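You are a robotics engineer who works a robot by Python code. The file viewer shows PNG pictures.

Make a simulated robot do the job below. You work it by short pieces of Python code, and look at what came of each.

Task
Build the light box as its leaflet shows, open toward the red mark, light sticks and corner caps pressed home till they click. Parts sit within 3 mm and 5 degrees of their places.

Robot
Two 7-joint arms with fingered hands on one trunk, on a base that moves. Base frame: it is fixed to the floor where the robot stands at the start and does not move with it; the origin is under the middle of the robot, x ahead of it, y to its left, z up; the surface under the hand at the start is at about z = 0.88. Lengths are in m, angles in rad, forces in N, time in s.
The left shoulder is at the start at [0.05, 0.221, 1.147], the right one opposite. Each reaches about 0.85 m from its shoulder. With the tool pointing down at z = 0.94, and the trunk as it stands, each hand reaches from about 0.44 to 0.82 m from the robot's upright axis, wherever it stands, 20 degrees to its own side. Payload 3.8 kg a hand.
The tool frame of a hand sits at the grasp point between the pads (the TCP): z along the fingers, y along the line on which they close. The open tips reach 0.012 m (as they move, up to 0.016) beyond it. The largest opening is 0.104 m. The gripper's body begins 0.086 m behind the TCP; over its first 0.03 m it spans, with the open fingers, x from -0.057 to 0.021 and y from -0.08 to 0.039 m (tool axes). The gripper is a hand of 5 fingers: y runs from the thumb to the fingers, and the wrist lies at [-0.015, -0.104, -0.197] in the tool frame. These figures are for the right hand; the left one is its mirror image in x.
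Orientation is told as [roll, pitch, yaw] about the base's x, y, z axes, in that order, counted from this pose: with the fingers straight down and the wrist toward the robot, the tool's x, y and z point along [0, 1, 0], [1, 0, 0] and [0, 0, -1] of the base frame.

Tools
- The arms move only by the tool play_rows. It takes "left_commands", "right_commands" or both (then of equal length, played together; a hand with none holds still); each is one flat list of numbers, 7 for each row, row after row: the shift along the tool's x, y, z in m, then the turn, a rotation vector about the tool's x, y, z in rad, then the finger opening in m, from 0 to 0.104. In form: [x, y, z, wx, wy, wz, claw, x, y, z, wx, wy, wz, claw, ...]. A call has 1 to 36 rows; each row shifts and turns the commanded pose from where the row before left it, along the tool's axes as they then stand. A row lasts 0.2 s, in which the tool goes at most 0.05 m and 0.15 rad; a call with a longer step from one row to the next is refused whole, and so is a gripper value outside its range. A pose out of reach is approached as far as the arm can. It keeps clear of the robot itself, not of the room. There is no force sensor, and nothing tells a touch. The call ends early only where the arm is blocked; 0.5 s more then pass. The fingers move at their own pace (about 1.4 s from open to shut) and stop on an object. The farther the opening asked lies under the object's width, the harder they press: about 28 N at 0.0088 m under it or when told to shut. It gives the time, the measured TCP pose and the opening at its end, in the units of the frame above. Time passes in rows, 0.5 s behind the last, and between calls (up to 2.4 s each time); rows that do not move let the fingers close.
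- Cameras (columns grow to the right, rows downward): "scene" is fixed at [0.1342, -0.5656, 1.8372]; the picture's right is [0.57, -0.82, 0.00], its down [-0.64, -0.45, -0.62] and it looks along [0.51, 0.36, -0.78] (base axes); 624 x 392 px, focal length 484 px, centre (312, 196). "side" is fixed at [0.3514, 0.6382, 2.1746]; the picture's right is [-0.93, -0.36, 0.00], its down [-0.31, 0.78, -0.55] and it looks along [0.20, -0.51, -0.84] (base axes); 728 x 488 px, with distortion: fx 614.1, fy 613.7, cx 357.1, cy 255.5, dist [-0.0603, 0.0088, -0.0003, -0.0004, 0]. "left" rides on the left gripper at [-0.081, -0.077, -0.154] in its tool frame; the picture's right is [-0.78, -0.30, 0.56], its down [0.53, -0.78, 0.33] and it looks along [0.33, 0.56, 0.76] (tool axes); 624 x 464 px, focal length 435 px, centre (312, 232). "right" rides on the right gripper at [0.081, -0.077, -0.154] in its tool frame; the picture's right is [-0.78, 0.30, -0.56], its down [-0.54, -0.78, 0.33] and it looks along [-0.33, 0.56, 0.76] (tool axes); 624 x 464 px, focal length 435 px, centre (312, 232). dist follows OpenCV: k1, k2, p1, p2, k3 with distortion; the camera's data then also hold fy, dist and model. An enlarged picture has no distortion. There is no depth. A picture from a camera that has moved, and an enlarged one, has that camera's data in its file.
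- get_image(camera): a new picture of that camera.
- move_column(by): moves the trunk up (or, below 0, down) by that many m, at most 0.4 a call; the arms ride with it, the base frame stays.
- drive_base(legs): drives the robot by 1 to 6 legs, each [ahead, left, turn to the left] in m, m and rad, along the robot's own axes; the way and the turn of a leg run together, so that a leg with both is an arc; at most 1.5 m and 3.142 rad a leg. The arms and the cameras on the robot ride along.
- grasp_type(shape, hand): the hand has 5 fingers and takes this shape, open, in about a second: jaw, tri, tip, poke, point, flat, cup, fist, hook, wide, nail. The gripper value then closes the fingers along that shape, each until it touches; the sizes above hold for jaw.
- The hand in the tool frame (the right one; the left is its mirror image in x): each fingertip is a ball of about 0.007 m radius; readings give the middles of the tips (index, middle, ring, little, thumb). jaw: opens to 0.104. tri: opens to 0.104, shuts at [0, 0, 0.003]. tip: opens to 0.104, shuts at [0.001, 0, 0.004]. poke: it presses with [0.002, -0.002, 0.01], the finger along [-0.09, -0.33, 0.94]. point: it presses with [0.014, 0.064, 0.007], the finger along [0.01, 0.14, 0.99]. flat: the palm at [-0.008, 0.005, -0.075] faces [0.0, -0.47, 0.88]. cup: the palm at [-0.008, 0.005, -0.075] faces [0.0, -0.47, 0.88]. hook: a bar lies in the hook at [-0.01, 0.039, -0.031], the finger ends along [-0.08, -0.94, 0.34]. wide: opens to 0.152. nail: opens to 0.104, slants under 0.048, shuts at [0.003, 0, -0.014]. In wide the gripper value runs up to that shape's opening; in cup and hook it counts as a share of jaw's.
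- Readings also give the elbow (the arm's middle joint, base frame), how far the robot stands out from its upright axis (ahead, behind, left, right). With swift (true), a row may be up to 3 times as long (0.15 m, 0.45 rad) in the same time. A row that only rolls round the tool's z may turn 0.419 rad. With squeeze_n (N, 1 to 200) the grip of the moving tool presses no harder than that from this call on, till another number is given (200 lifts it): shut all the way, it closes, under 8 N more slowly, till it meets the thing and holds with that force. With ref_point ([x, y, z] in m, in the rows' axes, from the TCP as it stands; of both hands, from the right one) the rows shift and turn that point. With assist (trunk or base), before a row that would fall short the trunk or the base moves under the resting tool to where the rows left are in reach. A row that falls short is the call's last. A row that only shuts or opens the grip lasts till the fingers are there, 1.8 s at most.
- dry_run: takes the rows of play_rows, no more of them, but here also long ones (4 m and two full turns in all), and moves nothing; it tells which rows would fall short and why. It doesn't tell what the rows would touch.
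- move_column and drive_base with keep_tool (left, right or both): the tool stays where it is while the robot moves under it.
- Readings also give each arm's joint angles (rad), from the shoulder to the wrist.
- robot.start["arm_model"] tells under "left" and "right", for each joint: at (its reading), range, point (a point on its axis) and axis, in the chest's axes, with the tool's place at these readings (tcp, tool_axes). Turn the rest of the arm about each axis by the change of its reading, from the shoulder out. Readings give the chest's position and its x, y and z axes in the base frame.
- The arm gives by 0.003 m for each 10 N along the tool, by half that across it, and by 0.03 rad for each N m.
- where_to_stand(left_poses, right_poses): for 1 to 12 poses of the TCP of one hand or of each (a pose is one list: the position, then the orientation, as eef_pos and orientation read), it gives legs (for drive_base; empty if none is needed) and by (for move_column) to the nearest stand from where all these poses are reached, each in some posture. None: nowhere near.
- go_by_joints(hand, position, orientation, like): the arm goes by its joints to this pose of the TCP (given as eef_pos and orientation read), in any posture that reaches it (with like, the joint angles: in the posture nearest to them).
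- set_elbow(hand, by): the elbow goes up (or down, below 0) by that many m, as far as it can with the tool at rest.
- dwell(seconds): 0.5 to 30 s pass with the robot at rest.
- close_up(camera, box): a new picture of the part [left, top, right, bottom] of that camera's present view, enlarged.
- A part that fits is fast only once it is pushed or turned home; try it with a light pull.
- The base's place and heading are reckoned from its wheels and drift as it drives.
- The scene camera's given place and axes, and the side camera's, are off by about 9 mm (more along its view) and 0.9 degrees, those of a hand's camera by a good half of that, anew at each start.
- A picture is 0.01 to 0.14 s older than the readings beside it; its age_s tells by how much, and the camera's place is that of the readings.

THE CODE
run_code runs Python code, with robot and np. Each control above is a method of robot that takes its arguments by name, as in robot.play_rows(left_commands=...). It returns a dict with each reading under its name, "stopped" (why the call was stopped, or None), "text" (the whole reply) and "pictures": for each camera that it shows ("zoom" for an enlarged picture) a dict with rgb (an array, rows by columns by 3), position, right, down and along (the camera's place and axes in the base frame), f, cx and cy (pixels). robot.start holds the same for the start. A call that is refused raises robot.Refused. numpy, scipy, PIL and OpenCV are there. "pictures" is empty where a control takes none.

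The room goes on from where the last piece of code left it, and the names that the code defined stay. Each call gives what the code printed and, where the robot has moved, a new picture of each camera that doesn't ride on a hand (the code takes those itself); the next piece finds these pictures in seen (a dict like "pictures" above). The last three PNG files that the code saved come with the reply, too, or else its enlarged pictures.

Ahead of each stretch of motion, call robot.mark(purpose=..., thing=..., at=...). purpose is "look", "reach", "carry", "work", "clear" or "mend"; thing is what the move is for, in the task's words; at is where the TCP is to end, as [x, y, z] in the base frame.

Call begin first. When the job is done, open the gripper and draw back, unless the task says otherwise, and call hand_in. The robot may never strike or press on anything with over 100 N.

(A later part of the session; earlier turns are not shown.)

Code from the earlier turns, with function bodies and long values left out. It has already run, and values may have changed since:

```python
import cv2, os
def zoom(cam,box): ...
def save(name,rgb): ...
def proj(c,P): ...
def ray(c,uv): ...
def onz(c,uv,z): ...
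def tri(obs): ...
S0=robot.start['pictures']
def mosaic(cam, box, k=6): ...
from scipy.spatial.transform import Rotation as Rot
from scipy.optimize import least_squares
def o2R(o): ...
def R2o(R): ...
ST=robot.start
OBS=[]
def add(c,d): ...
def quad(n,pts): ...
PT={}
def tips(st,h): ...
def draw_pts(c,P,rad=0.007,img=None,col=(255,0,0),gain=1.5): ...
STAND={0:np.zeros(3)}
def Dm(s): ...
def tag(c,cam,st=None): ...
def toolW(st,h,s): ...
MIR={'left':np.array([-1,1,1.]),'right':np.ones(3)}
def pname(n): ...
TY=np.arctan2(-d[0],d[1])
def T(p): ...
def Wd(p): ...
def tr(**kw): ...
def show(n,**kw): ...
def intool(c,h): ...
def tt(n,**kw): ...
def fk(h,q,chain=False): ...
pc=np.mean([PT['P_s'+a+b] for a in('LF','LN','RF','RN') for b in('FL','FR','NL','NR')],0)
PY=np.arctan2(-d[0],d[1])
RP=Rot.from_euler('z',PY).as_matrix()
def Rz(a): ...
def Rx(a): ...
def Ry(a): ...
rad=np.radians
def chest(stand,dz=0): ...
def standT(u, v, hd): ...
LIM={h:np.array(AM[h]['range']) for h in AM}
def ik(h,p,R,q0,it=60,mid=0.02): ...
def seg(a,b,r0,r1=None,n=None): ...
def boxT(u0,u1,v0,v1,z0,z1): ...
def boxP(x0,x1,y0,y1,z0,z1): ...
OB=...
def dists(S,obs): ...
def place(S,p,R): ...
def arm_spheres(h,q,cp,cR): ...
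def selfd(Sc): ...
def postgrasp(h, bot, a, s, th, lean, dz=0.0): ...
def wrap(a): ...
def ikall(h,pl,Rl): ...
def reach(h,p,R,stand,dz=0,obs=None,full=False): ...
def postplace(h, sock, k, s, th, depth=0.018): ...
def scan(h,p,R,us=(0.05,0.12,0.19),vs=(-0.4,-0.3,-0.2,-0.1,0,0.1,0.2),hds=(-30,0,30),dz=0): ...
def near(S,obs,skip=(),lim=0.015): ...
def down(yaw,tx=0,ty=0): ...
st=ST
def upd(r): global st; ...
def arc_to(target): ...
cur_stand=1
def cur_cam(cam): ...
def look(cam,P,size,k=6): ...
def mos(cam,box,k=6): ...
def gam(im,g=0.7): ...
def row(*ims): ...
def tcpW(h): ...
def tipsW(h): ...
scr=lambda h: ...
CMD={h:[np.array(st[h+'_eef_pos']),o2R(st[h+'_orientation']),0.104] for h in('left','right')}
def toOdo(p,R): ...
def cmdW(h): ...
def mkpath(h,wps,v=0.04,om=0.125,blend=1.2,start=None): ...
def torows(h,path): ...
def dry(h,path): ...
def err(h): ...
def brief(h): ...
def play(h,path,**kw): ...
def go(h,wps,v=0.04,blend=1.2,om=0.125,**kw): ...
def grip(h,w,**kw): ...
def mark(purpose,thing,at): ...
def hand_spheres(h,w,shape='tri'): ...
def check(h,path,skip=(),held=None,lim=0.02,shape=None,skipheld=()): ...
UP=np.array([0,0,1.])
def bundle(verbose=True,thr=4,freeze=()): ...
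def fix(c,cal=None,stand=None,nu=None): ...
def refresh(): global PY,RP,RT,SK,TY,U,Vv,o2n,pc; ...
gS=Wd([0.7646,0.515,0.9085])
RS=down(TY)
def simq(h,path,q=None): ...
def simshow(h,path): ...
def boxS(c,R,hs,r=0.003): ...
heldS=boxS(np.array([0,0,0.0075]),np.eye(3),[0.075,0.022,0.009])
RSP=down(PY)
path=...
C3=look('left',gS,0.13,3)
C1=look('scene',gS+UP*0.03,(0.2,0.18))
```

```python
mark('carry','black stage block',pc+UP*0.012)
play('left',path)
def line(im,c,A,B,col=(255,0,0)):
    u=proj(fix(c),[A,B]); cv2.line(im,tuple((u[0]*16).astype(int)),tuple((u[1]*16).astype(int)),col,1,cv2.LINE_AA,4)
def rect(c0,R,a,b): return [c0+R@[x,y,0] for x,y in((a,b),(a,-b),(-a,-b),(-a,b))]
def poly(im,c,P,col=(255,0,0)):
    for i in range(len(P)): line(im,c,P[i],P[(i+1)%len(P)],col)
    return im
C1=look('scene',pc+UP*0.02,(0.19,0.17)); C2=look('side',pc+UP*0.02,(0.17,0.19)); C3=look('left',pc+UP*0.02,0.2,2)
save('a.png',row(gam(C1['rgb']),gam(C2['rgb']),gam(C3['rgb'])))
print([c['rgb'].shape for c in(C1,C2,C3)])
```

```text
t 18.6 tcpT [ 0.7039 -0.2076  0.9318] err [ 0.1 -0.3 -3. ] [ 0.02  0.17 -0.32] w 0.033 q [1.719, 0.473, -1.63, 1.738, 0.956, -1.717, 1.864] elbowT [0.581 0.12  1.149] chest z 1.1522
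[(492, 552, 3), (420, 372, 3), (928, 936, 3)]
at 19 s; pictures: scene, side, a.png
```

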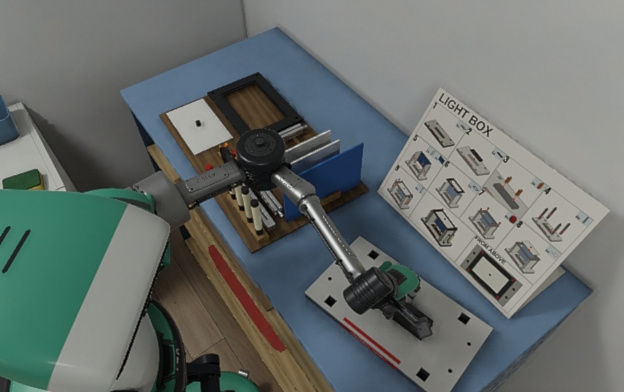

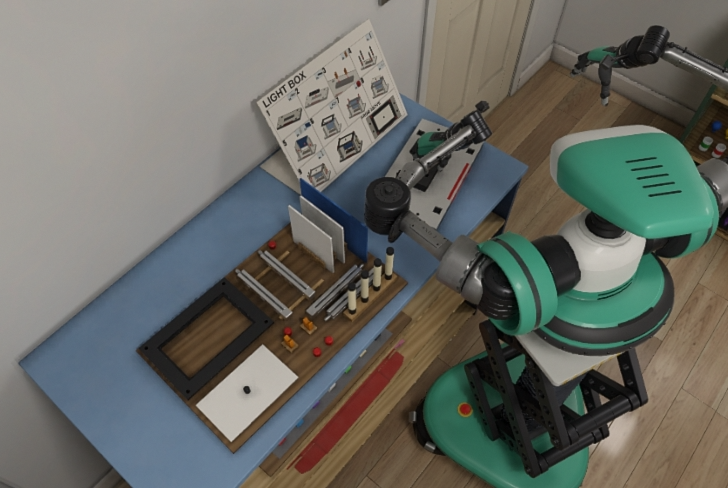

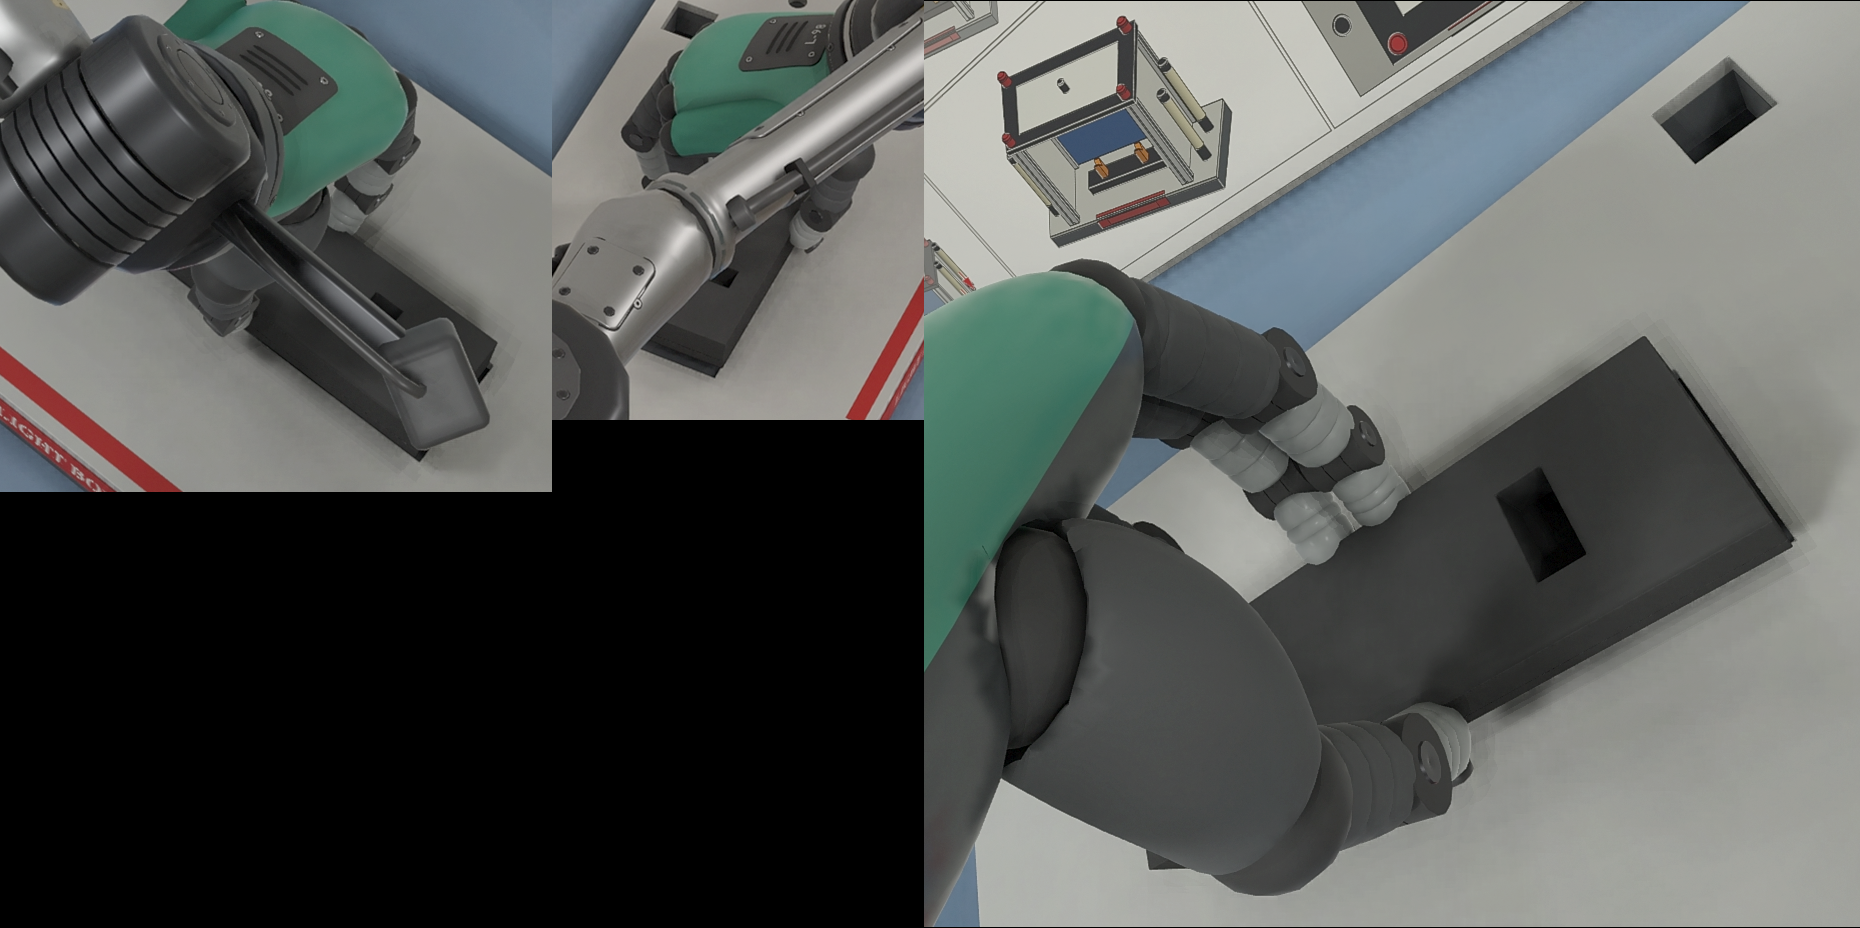

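```python
_c=S0['left']; CAMT={}
for h in('left','right'):
    c=tag(dict(S0[h]),h,ST); Rr=o2R(ST[h+'_orientation']); CAMT[h]=(Rr.T@(c['position']-ST[h+'_eef_pos']),Rr.T@c['_Rc'])
def sync(h):
    global st
    c=tag(robot.get_image(camera=h)['pictures'][h],h,st); R=c['_Rc']@CAMT[h][1].T; p=c['position']-R@CAMT[h][0]
    d=(p-st[h+'_eef_pos'])*1000; st=dict(st); st[h+'_eef_pos']=list(p); st[h+'_orientation']=list(R2o(R)); return d.round(1)
print(sync('left'),err('left'))
from scipy.ndimage import map_coordinates
def edge_meas(c,f,segs,search,pol=None,step=5,thr=2.0):
    if '_g' not in c: c['_g']=cv2.GaussianBlur(gam(c['rgb'],0.6).astype(np.float32),(0,0),0.9)
    g=c['_g']; H,W=g.shape[:2]; out=[]; o=np.arange(-search-1,search+1.01,0.5)
    for si,sg in enumerate(segs):
        A,B=np.asarray(sg[0]),np.asarray(sg[1]); u=proj(f,[A,B]); L=np.linalg.norm(u[1]-u[0])
        if L<3: continue
        n=int(np.clip(L/step,2,40)); t=(np.arange(n)+0.5)/n; t=0.08+0.84*t; P=A+(B-A)*t[:,None]; q=proj(f,P); d=(u[1]-u[0])/L; nr=np.array([-d[1],d[0]])
        X=q[:,None,None,:]+o[None,:,None,None]*nr+np.arange(-2,3)[None,None,:,None]*d
        pr=np.stack([map_coordinates(g[...,k],[X[...,1],X[...,0]],order=1,mode='nearest').mean(2) for k in range(3)],-1)
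        gr=np.gradient(pr,axis=1)*2; m=np.linalg.norm(gr,axis=2)/1.73
        if len(sg)>2 and sg[2] is not None:   # sg[2]: (point inside, +1 if inside is brighter)
            sd=np.sign((proj(f,sg[2][0])[0]-u[0])@nr)*sg[2][1]; m=m*(gr.mean(2)*sd>0)
        for i in range(n):
            if not(3<q[i,0]<W-4 and 3<q[i,1]<H-4): continue
            mm=m[i]; pk=[j for j in range(1,len(o)-1) if mm[j]>thr and mm[j]>=mm[j-1] and mm[j]>mm[j+1]]
            if not pk: continue
            j=max(pk,key=lambda j:np.sqrt(mm[j])*np.exp(-0.5*(o[j]/(0.6*search))**2)); de=0.5*(mm[j-1]-mm[j+1])/(mm[j-1]-2*mm[j]+mm[j+1])
            out.append((si,t[i],q[i]+nr*(o[j]+0.5*de),nr))
    return out
def xf(x,c0):
    R=Rot.from_rotvec(x[3:]).as_matrix(); return lambda P:c0+x[:3]+(np.asarray(P)-c0)@R.T
def fitsegs(items,c0,sig,sched=(10,6,3,2),x0=None,verbose=True):
    """items: [(picture, segs)]; finds the rigid move (about c0) of the segs that fits the pictures"""
    x=np.zeros(6) if x0 is None else np.array(x0,float); sig=np.array(sig,float); F=[c.get('_f') or fix(c) for c,_ in items]
    for s in sched:
        tf=xf(x,c0); M=[]
        for (c,segs),f in zip(items,F):
            ms=edge_meas(c,f,[(tf(g[0]),tf(g[1]),(tf(g[2][0]),g[2][1]) if len(g)>2 and g[2] is not None else None) for g in segs],s*c.get('sc',1))
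            if ms: M.append((f,np.array([np.asarray(segs[i][0])*(1-t)+np.asarray(segs[i][1])*t for i,t,_,_ in ms]),np.array([m[2] for m in ms]),np.array([m[3] for m in ms]),c.get('sc',1)))
        def res(y,parts=False):
            tf=xf(y,c0); r=[((proj(f,tf(P))-q)*n).sum(1)/sc for f,P,q,n,sc in M]
            if parts: return r
            r=np.concatenate(r); k=max(0.7,s/4); return np.r_[np.sign(r)*k*np.sqrt(np.log1p((r/k)**2))/1.5,y/sig]
        so=least_squares(res,x,x_scale=sig); x=so.x
    if verbose: print('fit',(x[:3]*1000).round(2),np.degrees(x[3:]).round(2),'sd',(np.sqrt(np.diag(np.linalg.inv(so.jac.T@so.jac)))*[1e3,1e3,1e3,57,57,57]).round(2),[(len(r),round(float(np.median(np.abs(r))),2)) for r in res(x,True)])
    return x
def register(c,segs,c0,sig=(.002,.002,.002,.004,.004,.004),sched=(12,7,3,2),verbose=True):
    """corrects the picture's camera against fixed things"""
    c.pop('_f',None); x=fitsegs([(c,segs)],c0,sig,sched,verbose=verbose); f=fix(c); Ri=Rot.from_rotvec(x[3:]).as_matrix().T
    f['position']=c0+Ri@(f['position']-c0-x[:3])
    for a in('right','down','along'): f[a]=Ri@f[a]
    c['_f']=f; return x
def F(c): return c.get('_f') or fix(c)
def line(im,c,A,B,col=(255,0,0)):
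    u=proj(F(c),[A,B]); cv2.line(im,tuple(int(a) for a in u[0]*16),tuple(int(a) for a in u[1]*16),col,1,cv2.LINE_AA,4)
def drawsegs(c,segs,tf=None,im=None,col=(255,0,0),g=0.6):
    im=gam(c['rgb'],g) if im is None else im
    for s in segs: line(im,c,*(tf([s[0],s[1]]) if tf else s[:2]),col)
    return im
def loop(P,pol=None):
    m=np.mean(P,0); return [(P[i],P[(i+1)%len(P)],None if pol is None else (m,pol)) for i in range(len(P))]
def circ(c0,r,n=10,pol=None,R=np.eye(3)): return loop([c0+R@[r*np.cos(a),r*np.sin(a),0] for a in np.arange(n)*2*np.pi/n],pol)
def PP(x,y,z=0): return pc+RP@np.array([x,y,z],float)
for n in sorted(PT):
    if n.startswith('P_') and n[2] in 'FNhr': print(n,((PT[n]-pc)@RP*1000).round(1)[:2],end='; ')
def plate_segs(rec=True):
    S=loop([PP(.0945,.17),PP(.0945,-.17),PP(-.0955,-.17),PP(-.0955,.17)],1)[:2]
    S+=loop([PT['P_red'+k] for k in('FL','FR','NR','NL')],-1)
    for a in(1,-1):
        for b in(1,-1): S+=loop(rect(PP(a*.075,b*.115),RP,.0101,.0101),-1)+circ(PP(a*.035,b*.15),.0047,8,-1)
    return S
C1=look('scene',pc+UP*0.01,(0.3,0.26)); C2=look('side',pc+UP*0.01,(0.26,0.3)); C3=mos('left',[150,0,624,464],2)
print(); 
for c in(C1,C2,C3): register(c,plate_segs(),pc)
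ctr=PP(-0.001,0,0.0155); top=rect(ctr+UP*0.009,RP,.022,.075); bot=rect(ctr-UP*0.009,RP,.022,.075)
rec=loop(rect(pc,RP,.0222,.0753))
save('a.png',row(*[drawsegs(c,loop(top)+loop(bot),im=drawsegs(c,plate_segs()+rec,col=(0,200,0))) for c in(C1,C2)]))
save('b.png',drawsegs(C3,loop(top)+loop(bot),im=drawsegs(C3,plate_segs()+rec,col=(0,200,0))))
```

```text
[-0.5 -1.5 -1.2] (array([-0.4, -1.8, -4.3]), array([-0.05,  0.11, -0.5 ]))
P_FL [ 94.5 170. ]; P_FR [  94.7 -169.9]; P_NL [-95.6 169.7]; P_hLF [ 35.  150.1]; P_hLN [-35.1 150. ]; P_hRF [  35.  -149.9]; P_hRN [ -34.8 -150. ]; P_recFL [22.1 75.4]; P_recFR [ 22.2 -75.3]; P_recNL [-22.5  75.1]; P_recNR [-22.2 -75.3]; P_redFL [-82.   69.8]; P_redFR [-82.2 -69.9]; P_redNL [-89.7  69.7]; P_redNR [-89.6 -70.2]; 
fit [-0.17  0.1   0.53] [-0.01 -0.09  0.01] sd [0.21 0.09 0.46 0.11 0.09 0.05] [(271, 0.41)]
fit [0.32 1.27 1.73] [ 0.09 -0.09  0.03] sd [0.16 0.85 0.98 0.07 0.11 0.04] [(260, 0.29)]
fit [-0.75 -0.41  1.72] [-0.08 -0.09 -0.08] sd [0.26 0.26 0.37 0.13 0.19 0.12] [(111, 0.11)]
at 19 s; pictures: a.png, b.png
```

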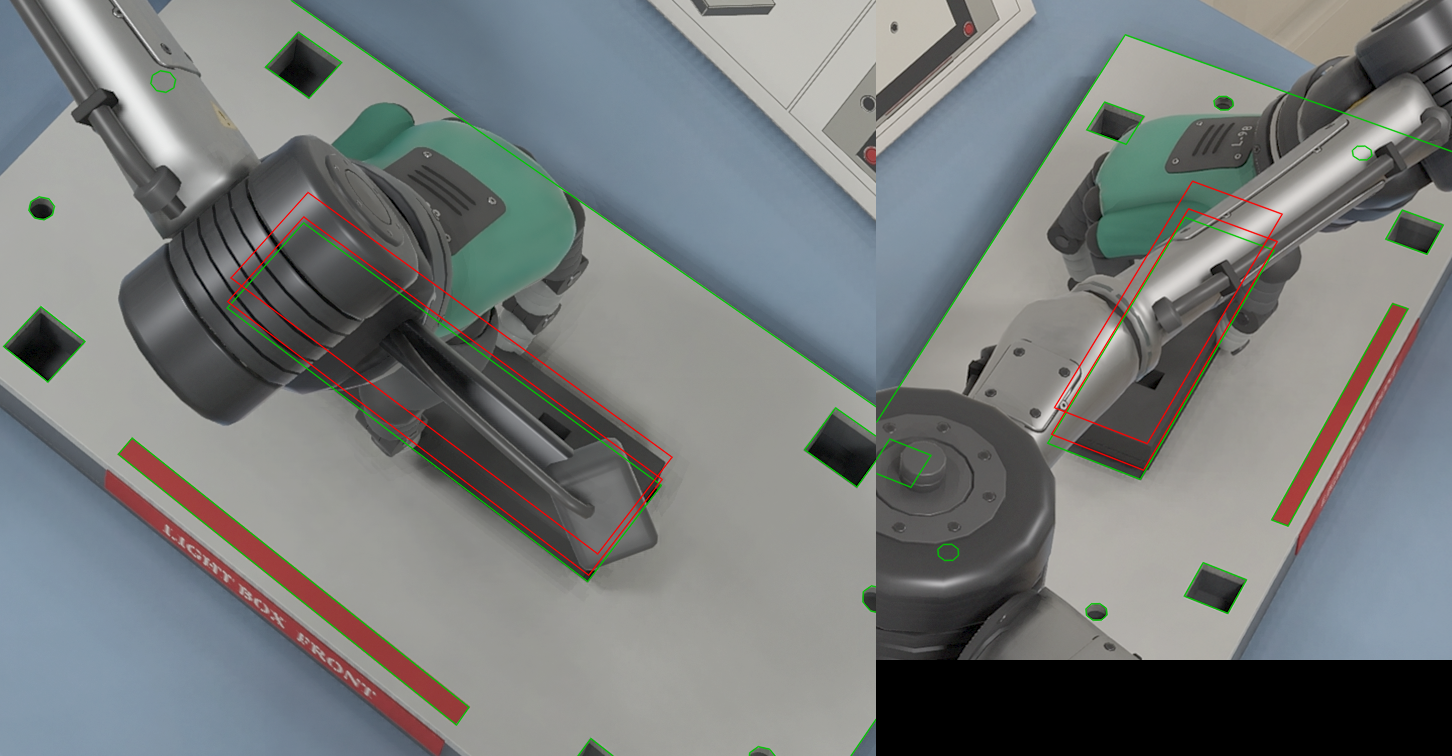

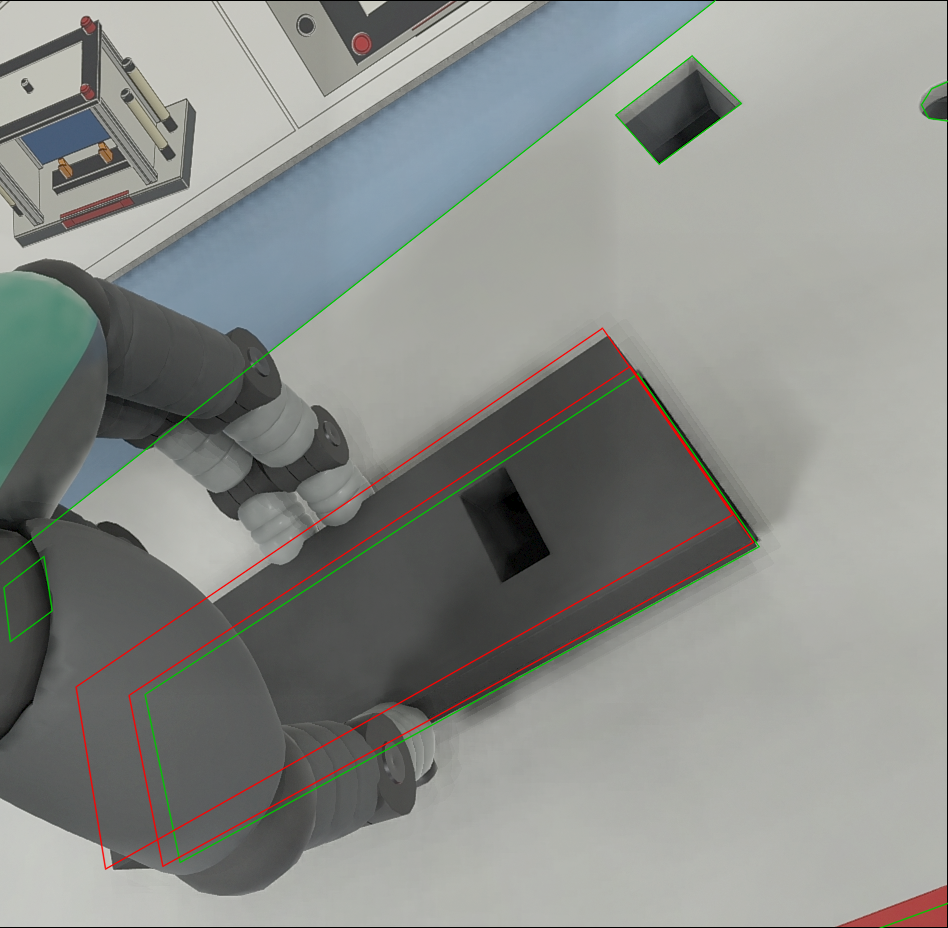

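```python
for c in [v for v in {id(c):c for c,_,_ in OBS}.values() if v['cam']=='left']:
    R=c['_Rc']@CAMT['left'][1].T; p=c['position']-R@CAMT['left'][0]; print(((p-c['st']['left_eef_pos'])*1000).round(1),np.degrees(Rot.from_matrix(R@o2R(c['st']['left_orientation']).T).as_rotvec()).round(2))
ctr=PP(-0.001,0,0.012); hw,hl=0.0217,0.0747
def sp(x,y,z): return ctr+RP@[x,y,z]
slot=loop(rect(sp(0,-0.04,0.009),RP,.0105,.0055),-1)
s3=[(sp(hw,-hl,.009),sp(hw,-0.015,.009),(ctr,-1)),(sp(hw,0.02,.009),sp(hw,0.03,.009),(ctr,-1)),(sp(-hw,-hl,-.009),sp(-hw,-0.01,-.009),(ctr,-1)),(sp(hw,-hl,.009),sp(hw-0.007,-hl,.009),(ctr,-1)),(sp(-hw,hl,.009),sp(-hw,hl,-.002),(ctr,-1))]+slot
s1=[(sp(hw,-hl,.009),sp(hw,-0.015,.009),(ctr,-1)),(sp(hw,-hl,.009),sp(hw-0.007,-hl,.009),(ctr,-1)),(sp(-hw,-hl+0.005,-.009),sp(-hw,-0.015,-.009),(ctr,-1))]
s2=[(sp(-hw,hl,-.009),sp(-hw,0.015,-.009),(ctr,-1)),(sp(-hw,hl,-.009),sp(hw-0.008,hl,-.009),None),(sp(-hw,hl,.009),sp(hw-0.012,hl,.009),None)]
x=fitsegs([(C3,s3),(C1,s1),(C2,s2)],ctr,[.003,.003,.003,.03,.03,.03],sched=(6,4,3,2))
tf=xf(x,ctr); print('stage centre in plate frame',((tf(ctr)-pc)@RP*1000).round(2),np.degrees(x[3:]@RP).round(2))
def crop(c,im,P,px,k=1):
    u=proj(F(c),P)[0].astype(int); px=(px,px) if np.isscalar(px) else px; o=im[max(0,u[1]-px[1]):u[1]+px[1],max(0,u[0]-px[0]):u[0]+px[0]]
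    return cv2.resize(o,None,fx=k,fy=k,interpolation=cv2.INTER_CUBIC) if k!=1 else o
save('a.png',row(crop(C3,drawsegs(C3,s3,tf,g=0.45),sp(0,-0.05,0),200,1.5),crop(C1,drawsegs(C1,s1,tf,g=0.45),sp(0,-0.05,0),100,3),crop(C2,drawsegs(C2,s2,tf,g=0.45),sp(0,0.06,0),75,4)))
```

```text
[-0.  0. -0.] [ 0. -0.  0.]
[-0.  0. -0.] [ 0. -0.  0.]
[-1.2 -1.1 -0.9] [-0.04  0.1  -0.16]
[ 0.7 -1.3 -1.7] [-0.15 -0.03 -0.19]
fit [-0.76  0.    1.98] [-0.1   0.22 -0.04] sd [0.08 0.09 0.16 0.16 0.31 0.07] [(156, 0.13), (37, 1.23), (32, 0.99)]
stage centre in plate frame [-1.76 -0.08 13.98] [-0.12  0.21 -0.04]
at 19 s; pictures: a.png
```

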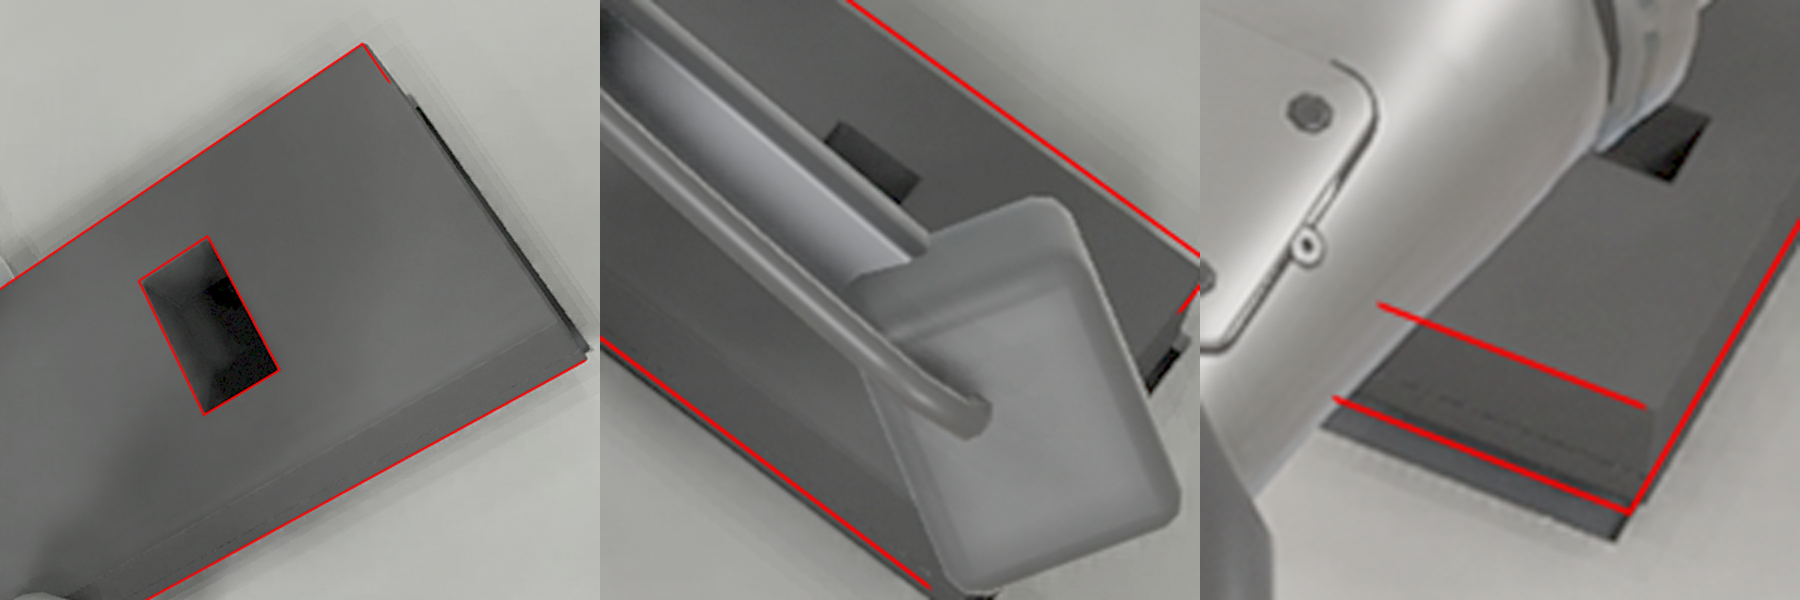

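```python
for h in CAMT: CAMT[h]=(np.array([0.081,-0.077,-0.154])*MIR[h],CAMT[h][1])
def play(h,path,quiet=False,**kw):
    assert len(path)<=36,len(path)
    rows,end=torows(h,path); r=upd(robot.play_rows(**{h+'_commands':rows},**kw)); CMD[h]=end
    extra=[l for l in r['text'].split('\n') if l.split(':')[0] not in st and not l.startswith('at ')]
    if extra: print(extra)
    e0=err(h)[0]; sync(h)
    if not quiet: print('read err',e0,end=' '); brief(h)
    return r
def brief(h):
    p,R=tcpW(h); print('t',st['time_s'],'tcpT',T(p),'err',*err(h),'w',st[h+'_grip_width'],'q',np.round(st[h+'_joint angles'],2),'elbowT',T(st[h+'_elbow']).round(2))
sync('left'); brief('left')
p0,Rc0=cmdW('left'); p1=p0+RP@[0.0019,0.0001,0]
go('left',[(p1-UP*0.001,None,None,0.003),(p1-UP*0.0098,None,None,0.003)],blend=0.6)
def stagefit(z0):
    global C1,C2,C3
    C1=look('scene',pc+UP*0.01,(0.3,0.26)); C3=mos('left',[150,0,624,464],2)
    for c in(C1,C3): register(c,plate_segs(),pc,verbose=False)
    x=fitsegs([(C3,s3[:4]+slot),(C1,s1[:2])],ctr,[.003,.003,.01,.03,.03,.03],sched=(6,4,3,2),x0=[0.001,0,z0-0.012,0,0,0]); tf=xf(x,ctr)
    print('stage centre in plate frame',((tf(ctr)-pc)@RP*1000).round(2),np.degrees(x[3:]@RP).round(2)); return tf
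tf=stagefit(0.0045)
save('a.png',row(crop(C3,drawsegs(C3,s3[:2]+slot,tf,g=0.5),sp(0,-0.04,0),250,1.2),crop(C1,gam(C1['rgb'],0.5),sp(0,-0.04,0),150,2)))
```

```text
t 18.6 tcpT [ 0.7033 -0.2096  0.932 ] err [-1.2 -2.  -2.9] [-0.05  0.11 -0.5 ] w 0.033 q [ 1.72  0.47 -1.63  1.74  0.96 -1.72  1.86] elbowT [0.58 0.12 1.15]
read err [ 0.8 -1.3  0.1] t 20.1 tcpT [ 0.7062 -0.2089  0.9234] err [-0.1 -2.3 -1.6] [-0.12  0.08 -0.19] w 0.0327 q [ 1.7   0.47 -1.64  1.73  0.94 -1.71  1.87] elbowT [0.58 0.12 1.14]
fit [-1.79 -1.43  0.39] [0.44 0.96 1.93] sd [0.28 0.15 0.54 0.65 0.87 0.39] [(111, 0.12), (39, 0.93)]
stage centre in plate frame [-2.62 -1.61 12.39] [0.33 1.01 1.93]
at 20 s; pictures: scene, side, a.png
```

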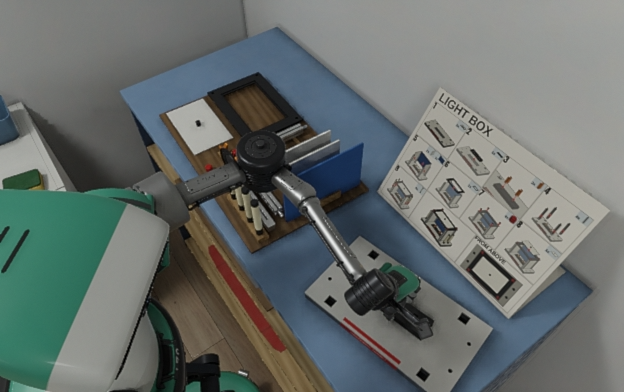

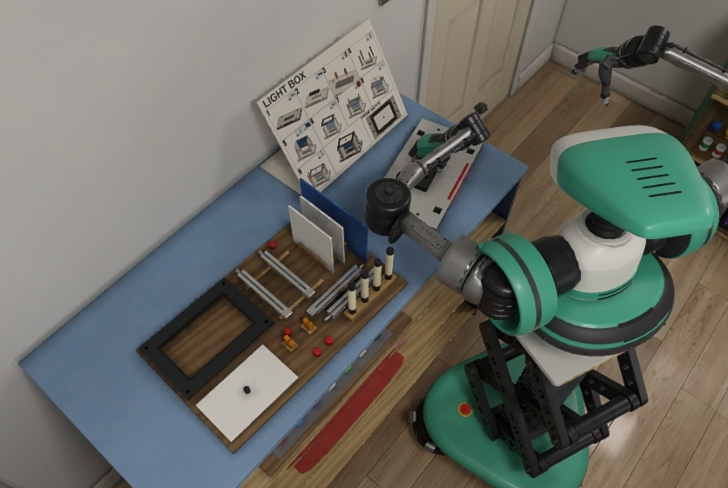

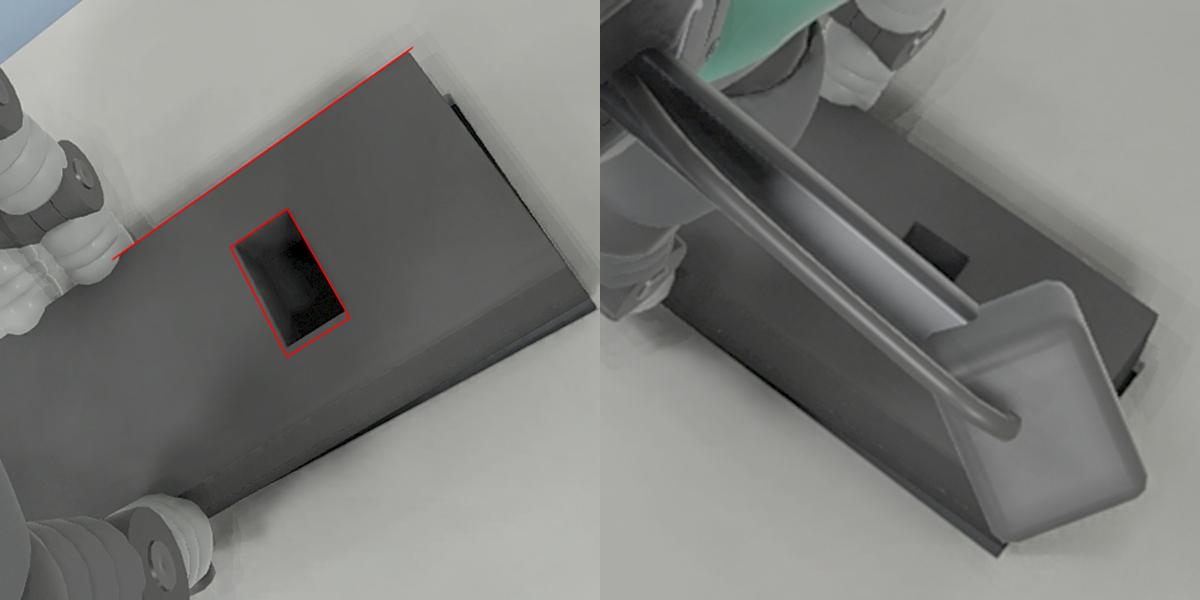

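```python
C2=look('side',pc+UP*0.01,(0.26,0.3)); register(C2,plate_segs(),pc)
save('a.png',drawsegs(C3,rec,col=(0,200,0),g=0.5))
save('b.png',row(crop(C2,gam(C2['rgb'],0.45),sp(0,0.04,0),110,4),crop(C1,gam(C1['rgb'],0.45),sp(0,-0.04,0),140,3)))
print(st['left_fingertips'])
```

```text
fit [0.31 1.31 1.75] [ 0.08 -0.08  0.03] sd [0.16 0.86 0.99 0.07 0.1  0.04] [(266, 0.31)]
[[-0.0081, 0.0252, 0.0042], [0.0091, 0.0237, 0.0043], [0.0247, -0.0037, -0.0644], [0.0371, -0.004, -0.0705], [-0.0007, -0.0274, 0.0033]]
at 20 s; pictures: a.png, b.png
```

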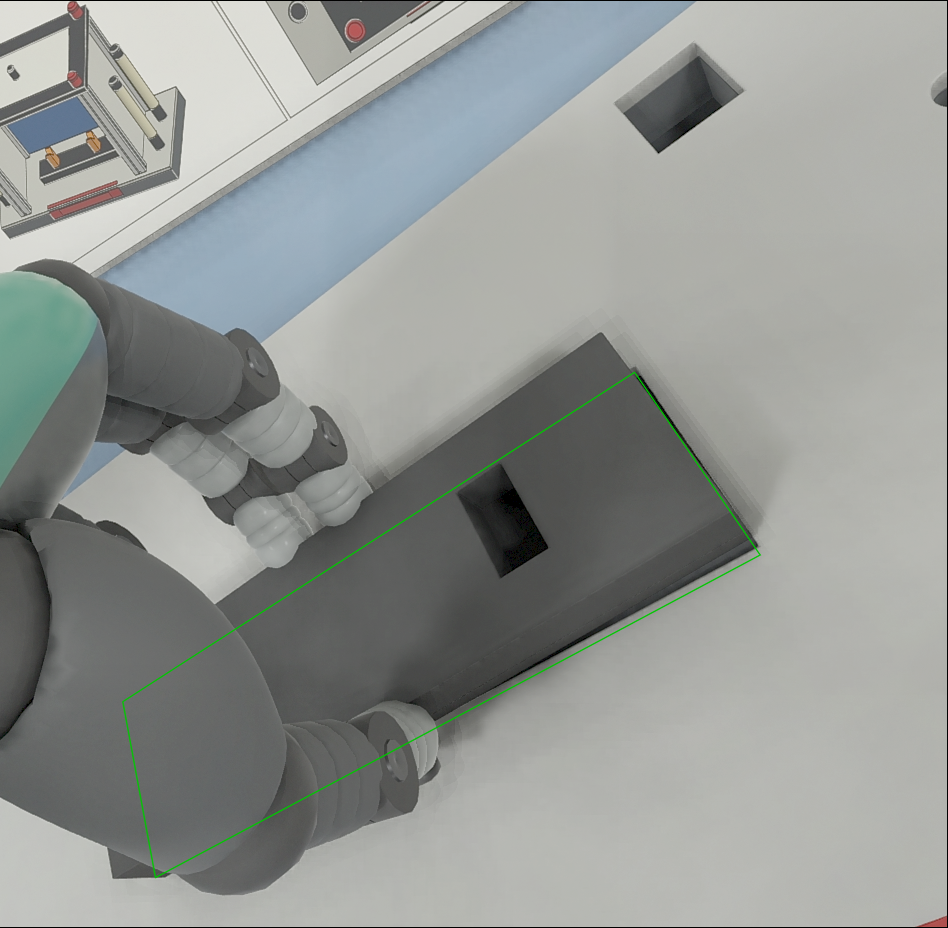

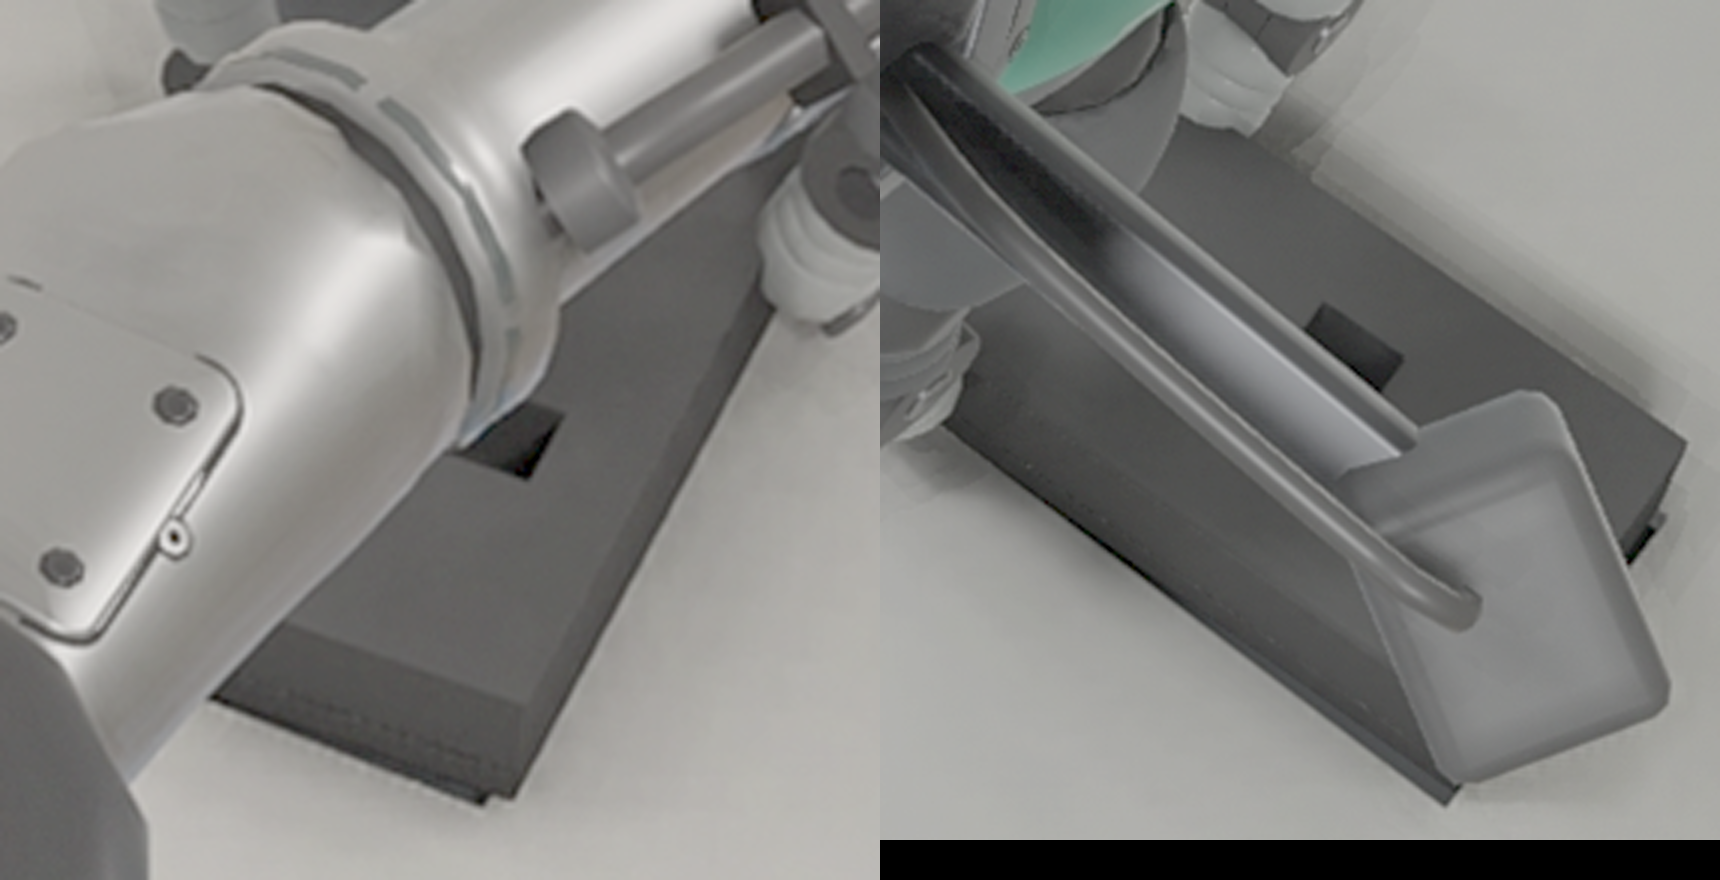

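```python
x=register(C3,plate_segs(),tcpW('left')[0],sig=(.005,.005,.005,.01,.01,.01),sched=(25,15,8,4,2))
x=register(C1,plate_segs(),pc)
x=fitsegs([(C3,s3[:1]+s3[3:]+slot),(C1,s1[:2]),(C2,s2[:1]+s2[2:])],ctr,[.003,.003,.01,.03,.03,.03],sched=(6,4,3,2),x0=[0.001,0,-0.002,0,0,0.025]); tf=xf(x,ctr)
print('stage centre in plate frame',((tf(ctr)-pc)@RP*1000).round(2),np.degrees(x[3:]@RP).round(2))
top=rect(sp(0,0,0.009),RP,hw,hl); bot=rect(sp(0,0,-0.009),RP,hw,hl)
save('a.png',drawsegs(C3,loop(top)+slot,tf,im=drawsegs(C3,rec+plate_segs(),col=(0,200,0),g=0.5)))
save('b.png',row(crop(C2,drawsegs(C2,loop(top)+loop(bot),tf,g=0.45),sp(0,0.04,0),110,3),crop(C1,drawsegs(C1,loop(top)+loop(bot),tf,g=0.45),sp(0,-0.04,0),140,2.4)))
```

```text
fit [-0.63  0.03  1.  ] [-0.1  -0.05 -0.22] sd [1.03 0.48 1.4  0.33 0.36 0.33] [(104, 0.1)]
fit [-0.16  0.1   0.54] [-0.02 -0.11  0.01] sd [0.21 0.09 0.46 0.1  0.09 0.05] [(278, 0.41)]
fit [ 1.84 -1.37 -6.77] [0.82 0.02 3.17] sd [0.2  0.1  0.31 0.25 0.42 0.18] [(96, 0.55), (36, 1.28), (35, 0.35)]
stage centre in plate frame [ 0.98 -1.16  5.23] [0.81 0.11 3.17]
at 20 s; pictures: a.png, b.png
```

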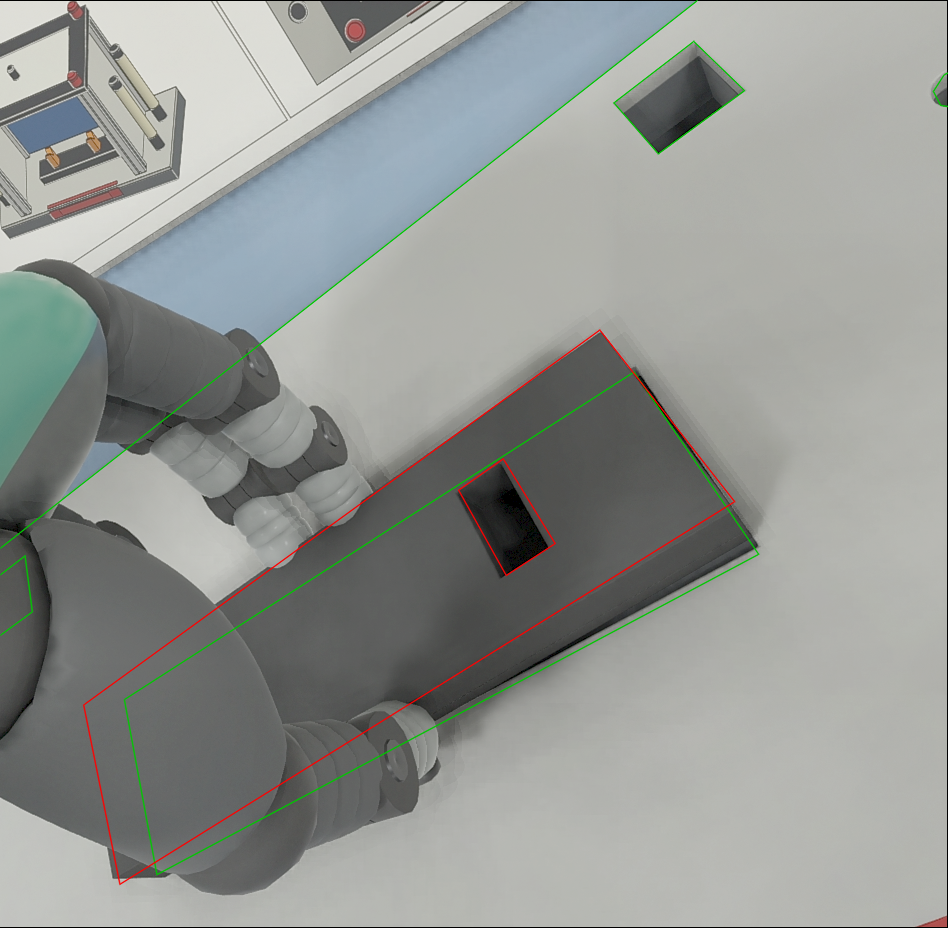

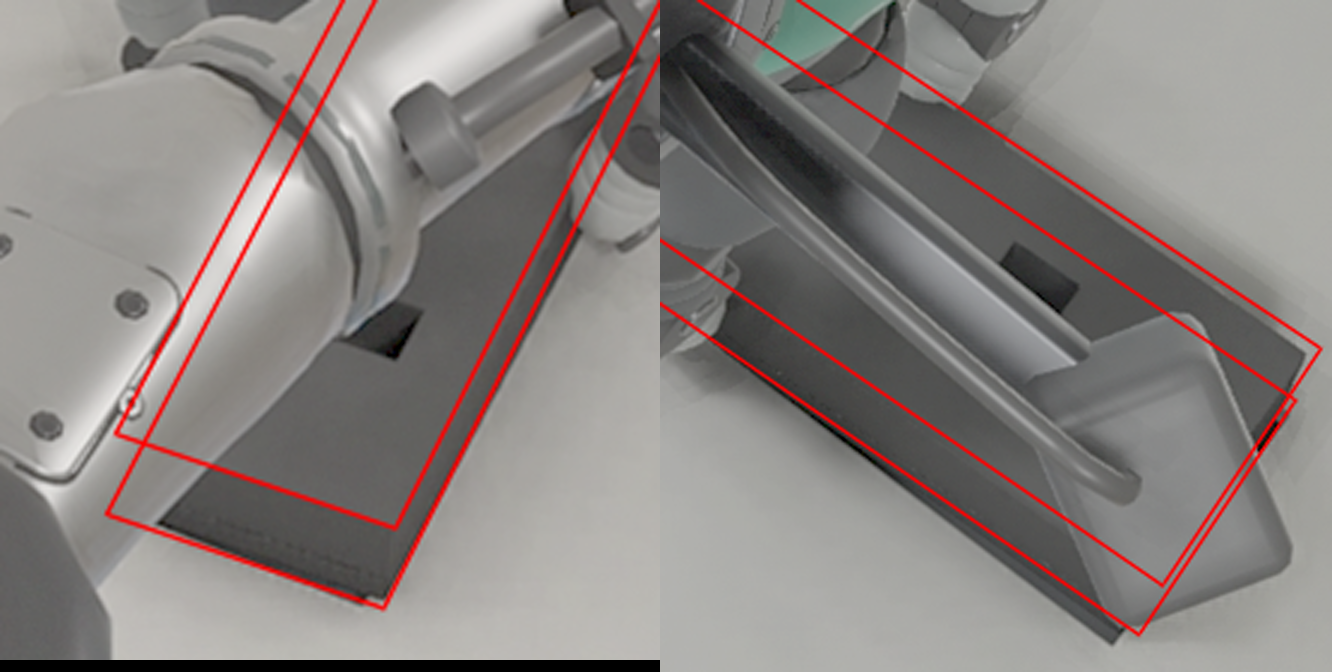

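```python
def uncrop(c,P,px,k,uv):
    u=proj(F(c),P)[0].astype(int); px=(px,px) if np.isscalar(px) else px
    return np.array([max(0,u[0]-px[0]),max(0,u[1]-px[1])])+(np.array(uv,float)+0.5)/k-0.5
def regpts(c,pairs,c0,sig=(.01,.01,.01,.02,.02,.02),s=1.):
    f=fix(c); P=np.array([p for p,_ in pairs]); uv=np.array([u for _,u in pairs],float)
    so=least_squares(lambda x:np.r_[(proj(f,xf(x,c0)(P))-uv).ravel()/s,x/sig],np.zeros(6),x_scale=sig); x=so.x
    print('cam is off by',(-x[:3]*1000).round(1),np.degrees(-x[3:]).round(2),'res',so.fun[:-6].round(1))
    Ri=Rot.from_rotvec(x[3:]).as_matrix().T; f['position']=c0+Ri@(f['position']-c0-x[:3])
    for a in('right','down','along'): f[a]=Ri@f[a]
    c['_f']=f; return x
def fitpts(obs,c0,sig=(.02,.02,.02,.2,.2,.2)):
    so=least_squares(lambda x:np.r_[np.concatenate([proj(F(c),xf(x,c0)(p))[0]-u for c,p,u in obs]),x/sig],np.zeros(6),x_scale=sig); x=so.x
    print('res',so.fun[:-6].round(1),'sd',(np.sqrt(np.diag(np.linalg.inv(so.jac.T@so.jac)))*[1e3,1e3,1e3,57,57,57]).round(2)); return x
u1=lambda uv:uncrop(C1,sp(0,-0.04,0),140,3,uv); u2=lambda uv:uncrop(C2,sp(0,0.04,0),110,4,uv)
print(proj(F(C1),[PT['P_recFR'],PT['P_recNR']]),u1((785,522)),u1((569,805)),proj(F(C2),PT['P_recNL']),u2((484,805)))
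regpts(C3,[(PT['P_recFR'],(634,368)),(PT['P_recNR'],(757,546)),(PP(.0851,-.1049),(693,43)),(PP(.0851,-.1251),(744,90)),(PP(.0649,-.1251),(658,152)),(PP(.0649,-.1049),(614,103))][:2]+list(zip([PP(.0851,-.1049),PP(.0851,-.1251),PP(.0649,-.1251),PP(.0649,-.1049)],[(614,103),(693,43),(744,90),(658,152)])),tcpW('left')[0])
sl=lambda a,b,y=-0.04:sp(a*.0105,y+b*.0055,.009)
x=fitpts([(C3,sp(hw,-hl,.009),(601,333)),(C3,sl(1,-1),(502,463)),(C3,sl(1,1),(457,493)),(C3,sl(-1,1),(500,578)),(C3,sl(-1,-1),(548,548)),
 (C1,sp(hw,-hl,.009),u1((806,441))),(C1,sl(1,1),u1((444,302))),(C1,sl(1,-1),u1((524,357))),(C2,sp(-hw,hl,.009),u2((524,702))),(C2,sl(-1,1,.04),u2((529,478))),(C2,sl(-1,-1,.04),u2((562,412)))],ctr)
tf=xf(x,ctr); print('stage centre in plate frame',((tf(ctr)-pc)@RP*1000).round(2),np.degrees(x[3:]@RP).round(2))
```

```text
[[661.011  484.8585]
 [587.1582 581.1763]] [660.3333 486.6667] [588.3333 581.    ] [[264.5321 478.9656]] [264.625 478.875]
cam is off by [-0.9  0.7 -0.1] [-0.1  -0.49  0.14] res [-0.1 -0.7  0.2  0.3  0.3 -0.1  0.2 -0.6 -0.6  0.3  0.1  0.7]
res [ 0.2  1.4 -1.2 -1.1 -1.5 -0.3 -0.7  0.7  1.1 -0.6  0.5  1.3  0.3 -0.   1.7  1.1  0.1 -0.2 -0.2  1.3  0.9  0.5] sd [0.28 0.13 0.31 0.37 0.89 0.17]
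stage centre in plate frame [-1.14 -0.01  7.53] [0.3  2.27 1.98]
at 20 s; pictures: none, as the robot has not moved
```

```python
mark('mend','black stage block',pc+UP*0.012)
p0,Rc0=cmdW('left')
go('left',[(p0+UP*0.003,None,None,0.003),(p0+UP*0.0035+RP@[0.001,0,0],Rz(rad(-1.9))@Rc0,None,0.002)],blend=0.6,om=0.02)
print(st['left_fingertips'])
C1=look('scene',pc+UP*0.01,(0.3,0.26)); C2=look('side',pc+UP*0.01,(0.26,0.3)); C3=mos('left',[150,0,624,464],2)
for c in(C1,C2): register(c,plate_segs(),pc,verbose=False)
save('a.png',gam(C3['rgb'],0.5))
save('b.png',row(crop(C1,gam(C1['rgb'],0.45),sp(0,-0.04,0),140,3),crop(C2,gam(C2['rgb'],0.45),sp(0,0.04,0),110,4)))
```

```text
read err [ 0.5 -1.5 -2.6] t 21.0 tcpT [ 0.7066 -0.2089  0.9278] err [-0.7 -2.4 -0.8] [-0.24 -0.04 -0.02] w 0.0323 q [ 1.71  0.48 -1.63  1.74  0.94 -1.69  1.84] elbowT [0.58 0.13 1.15]
[[-0.0102, 0.0232, 0.0038], [0.0081, 0.0238, 0.0037], [0.0247, -0.0037, -0.0644], [0.0371, -0.004, -0.0705], [0.0012, -0.028, 0.0032]]
at 21 s; pictures: scene, side, a.png, b.png
```

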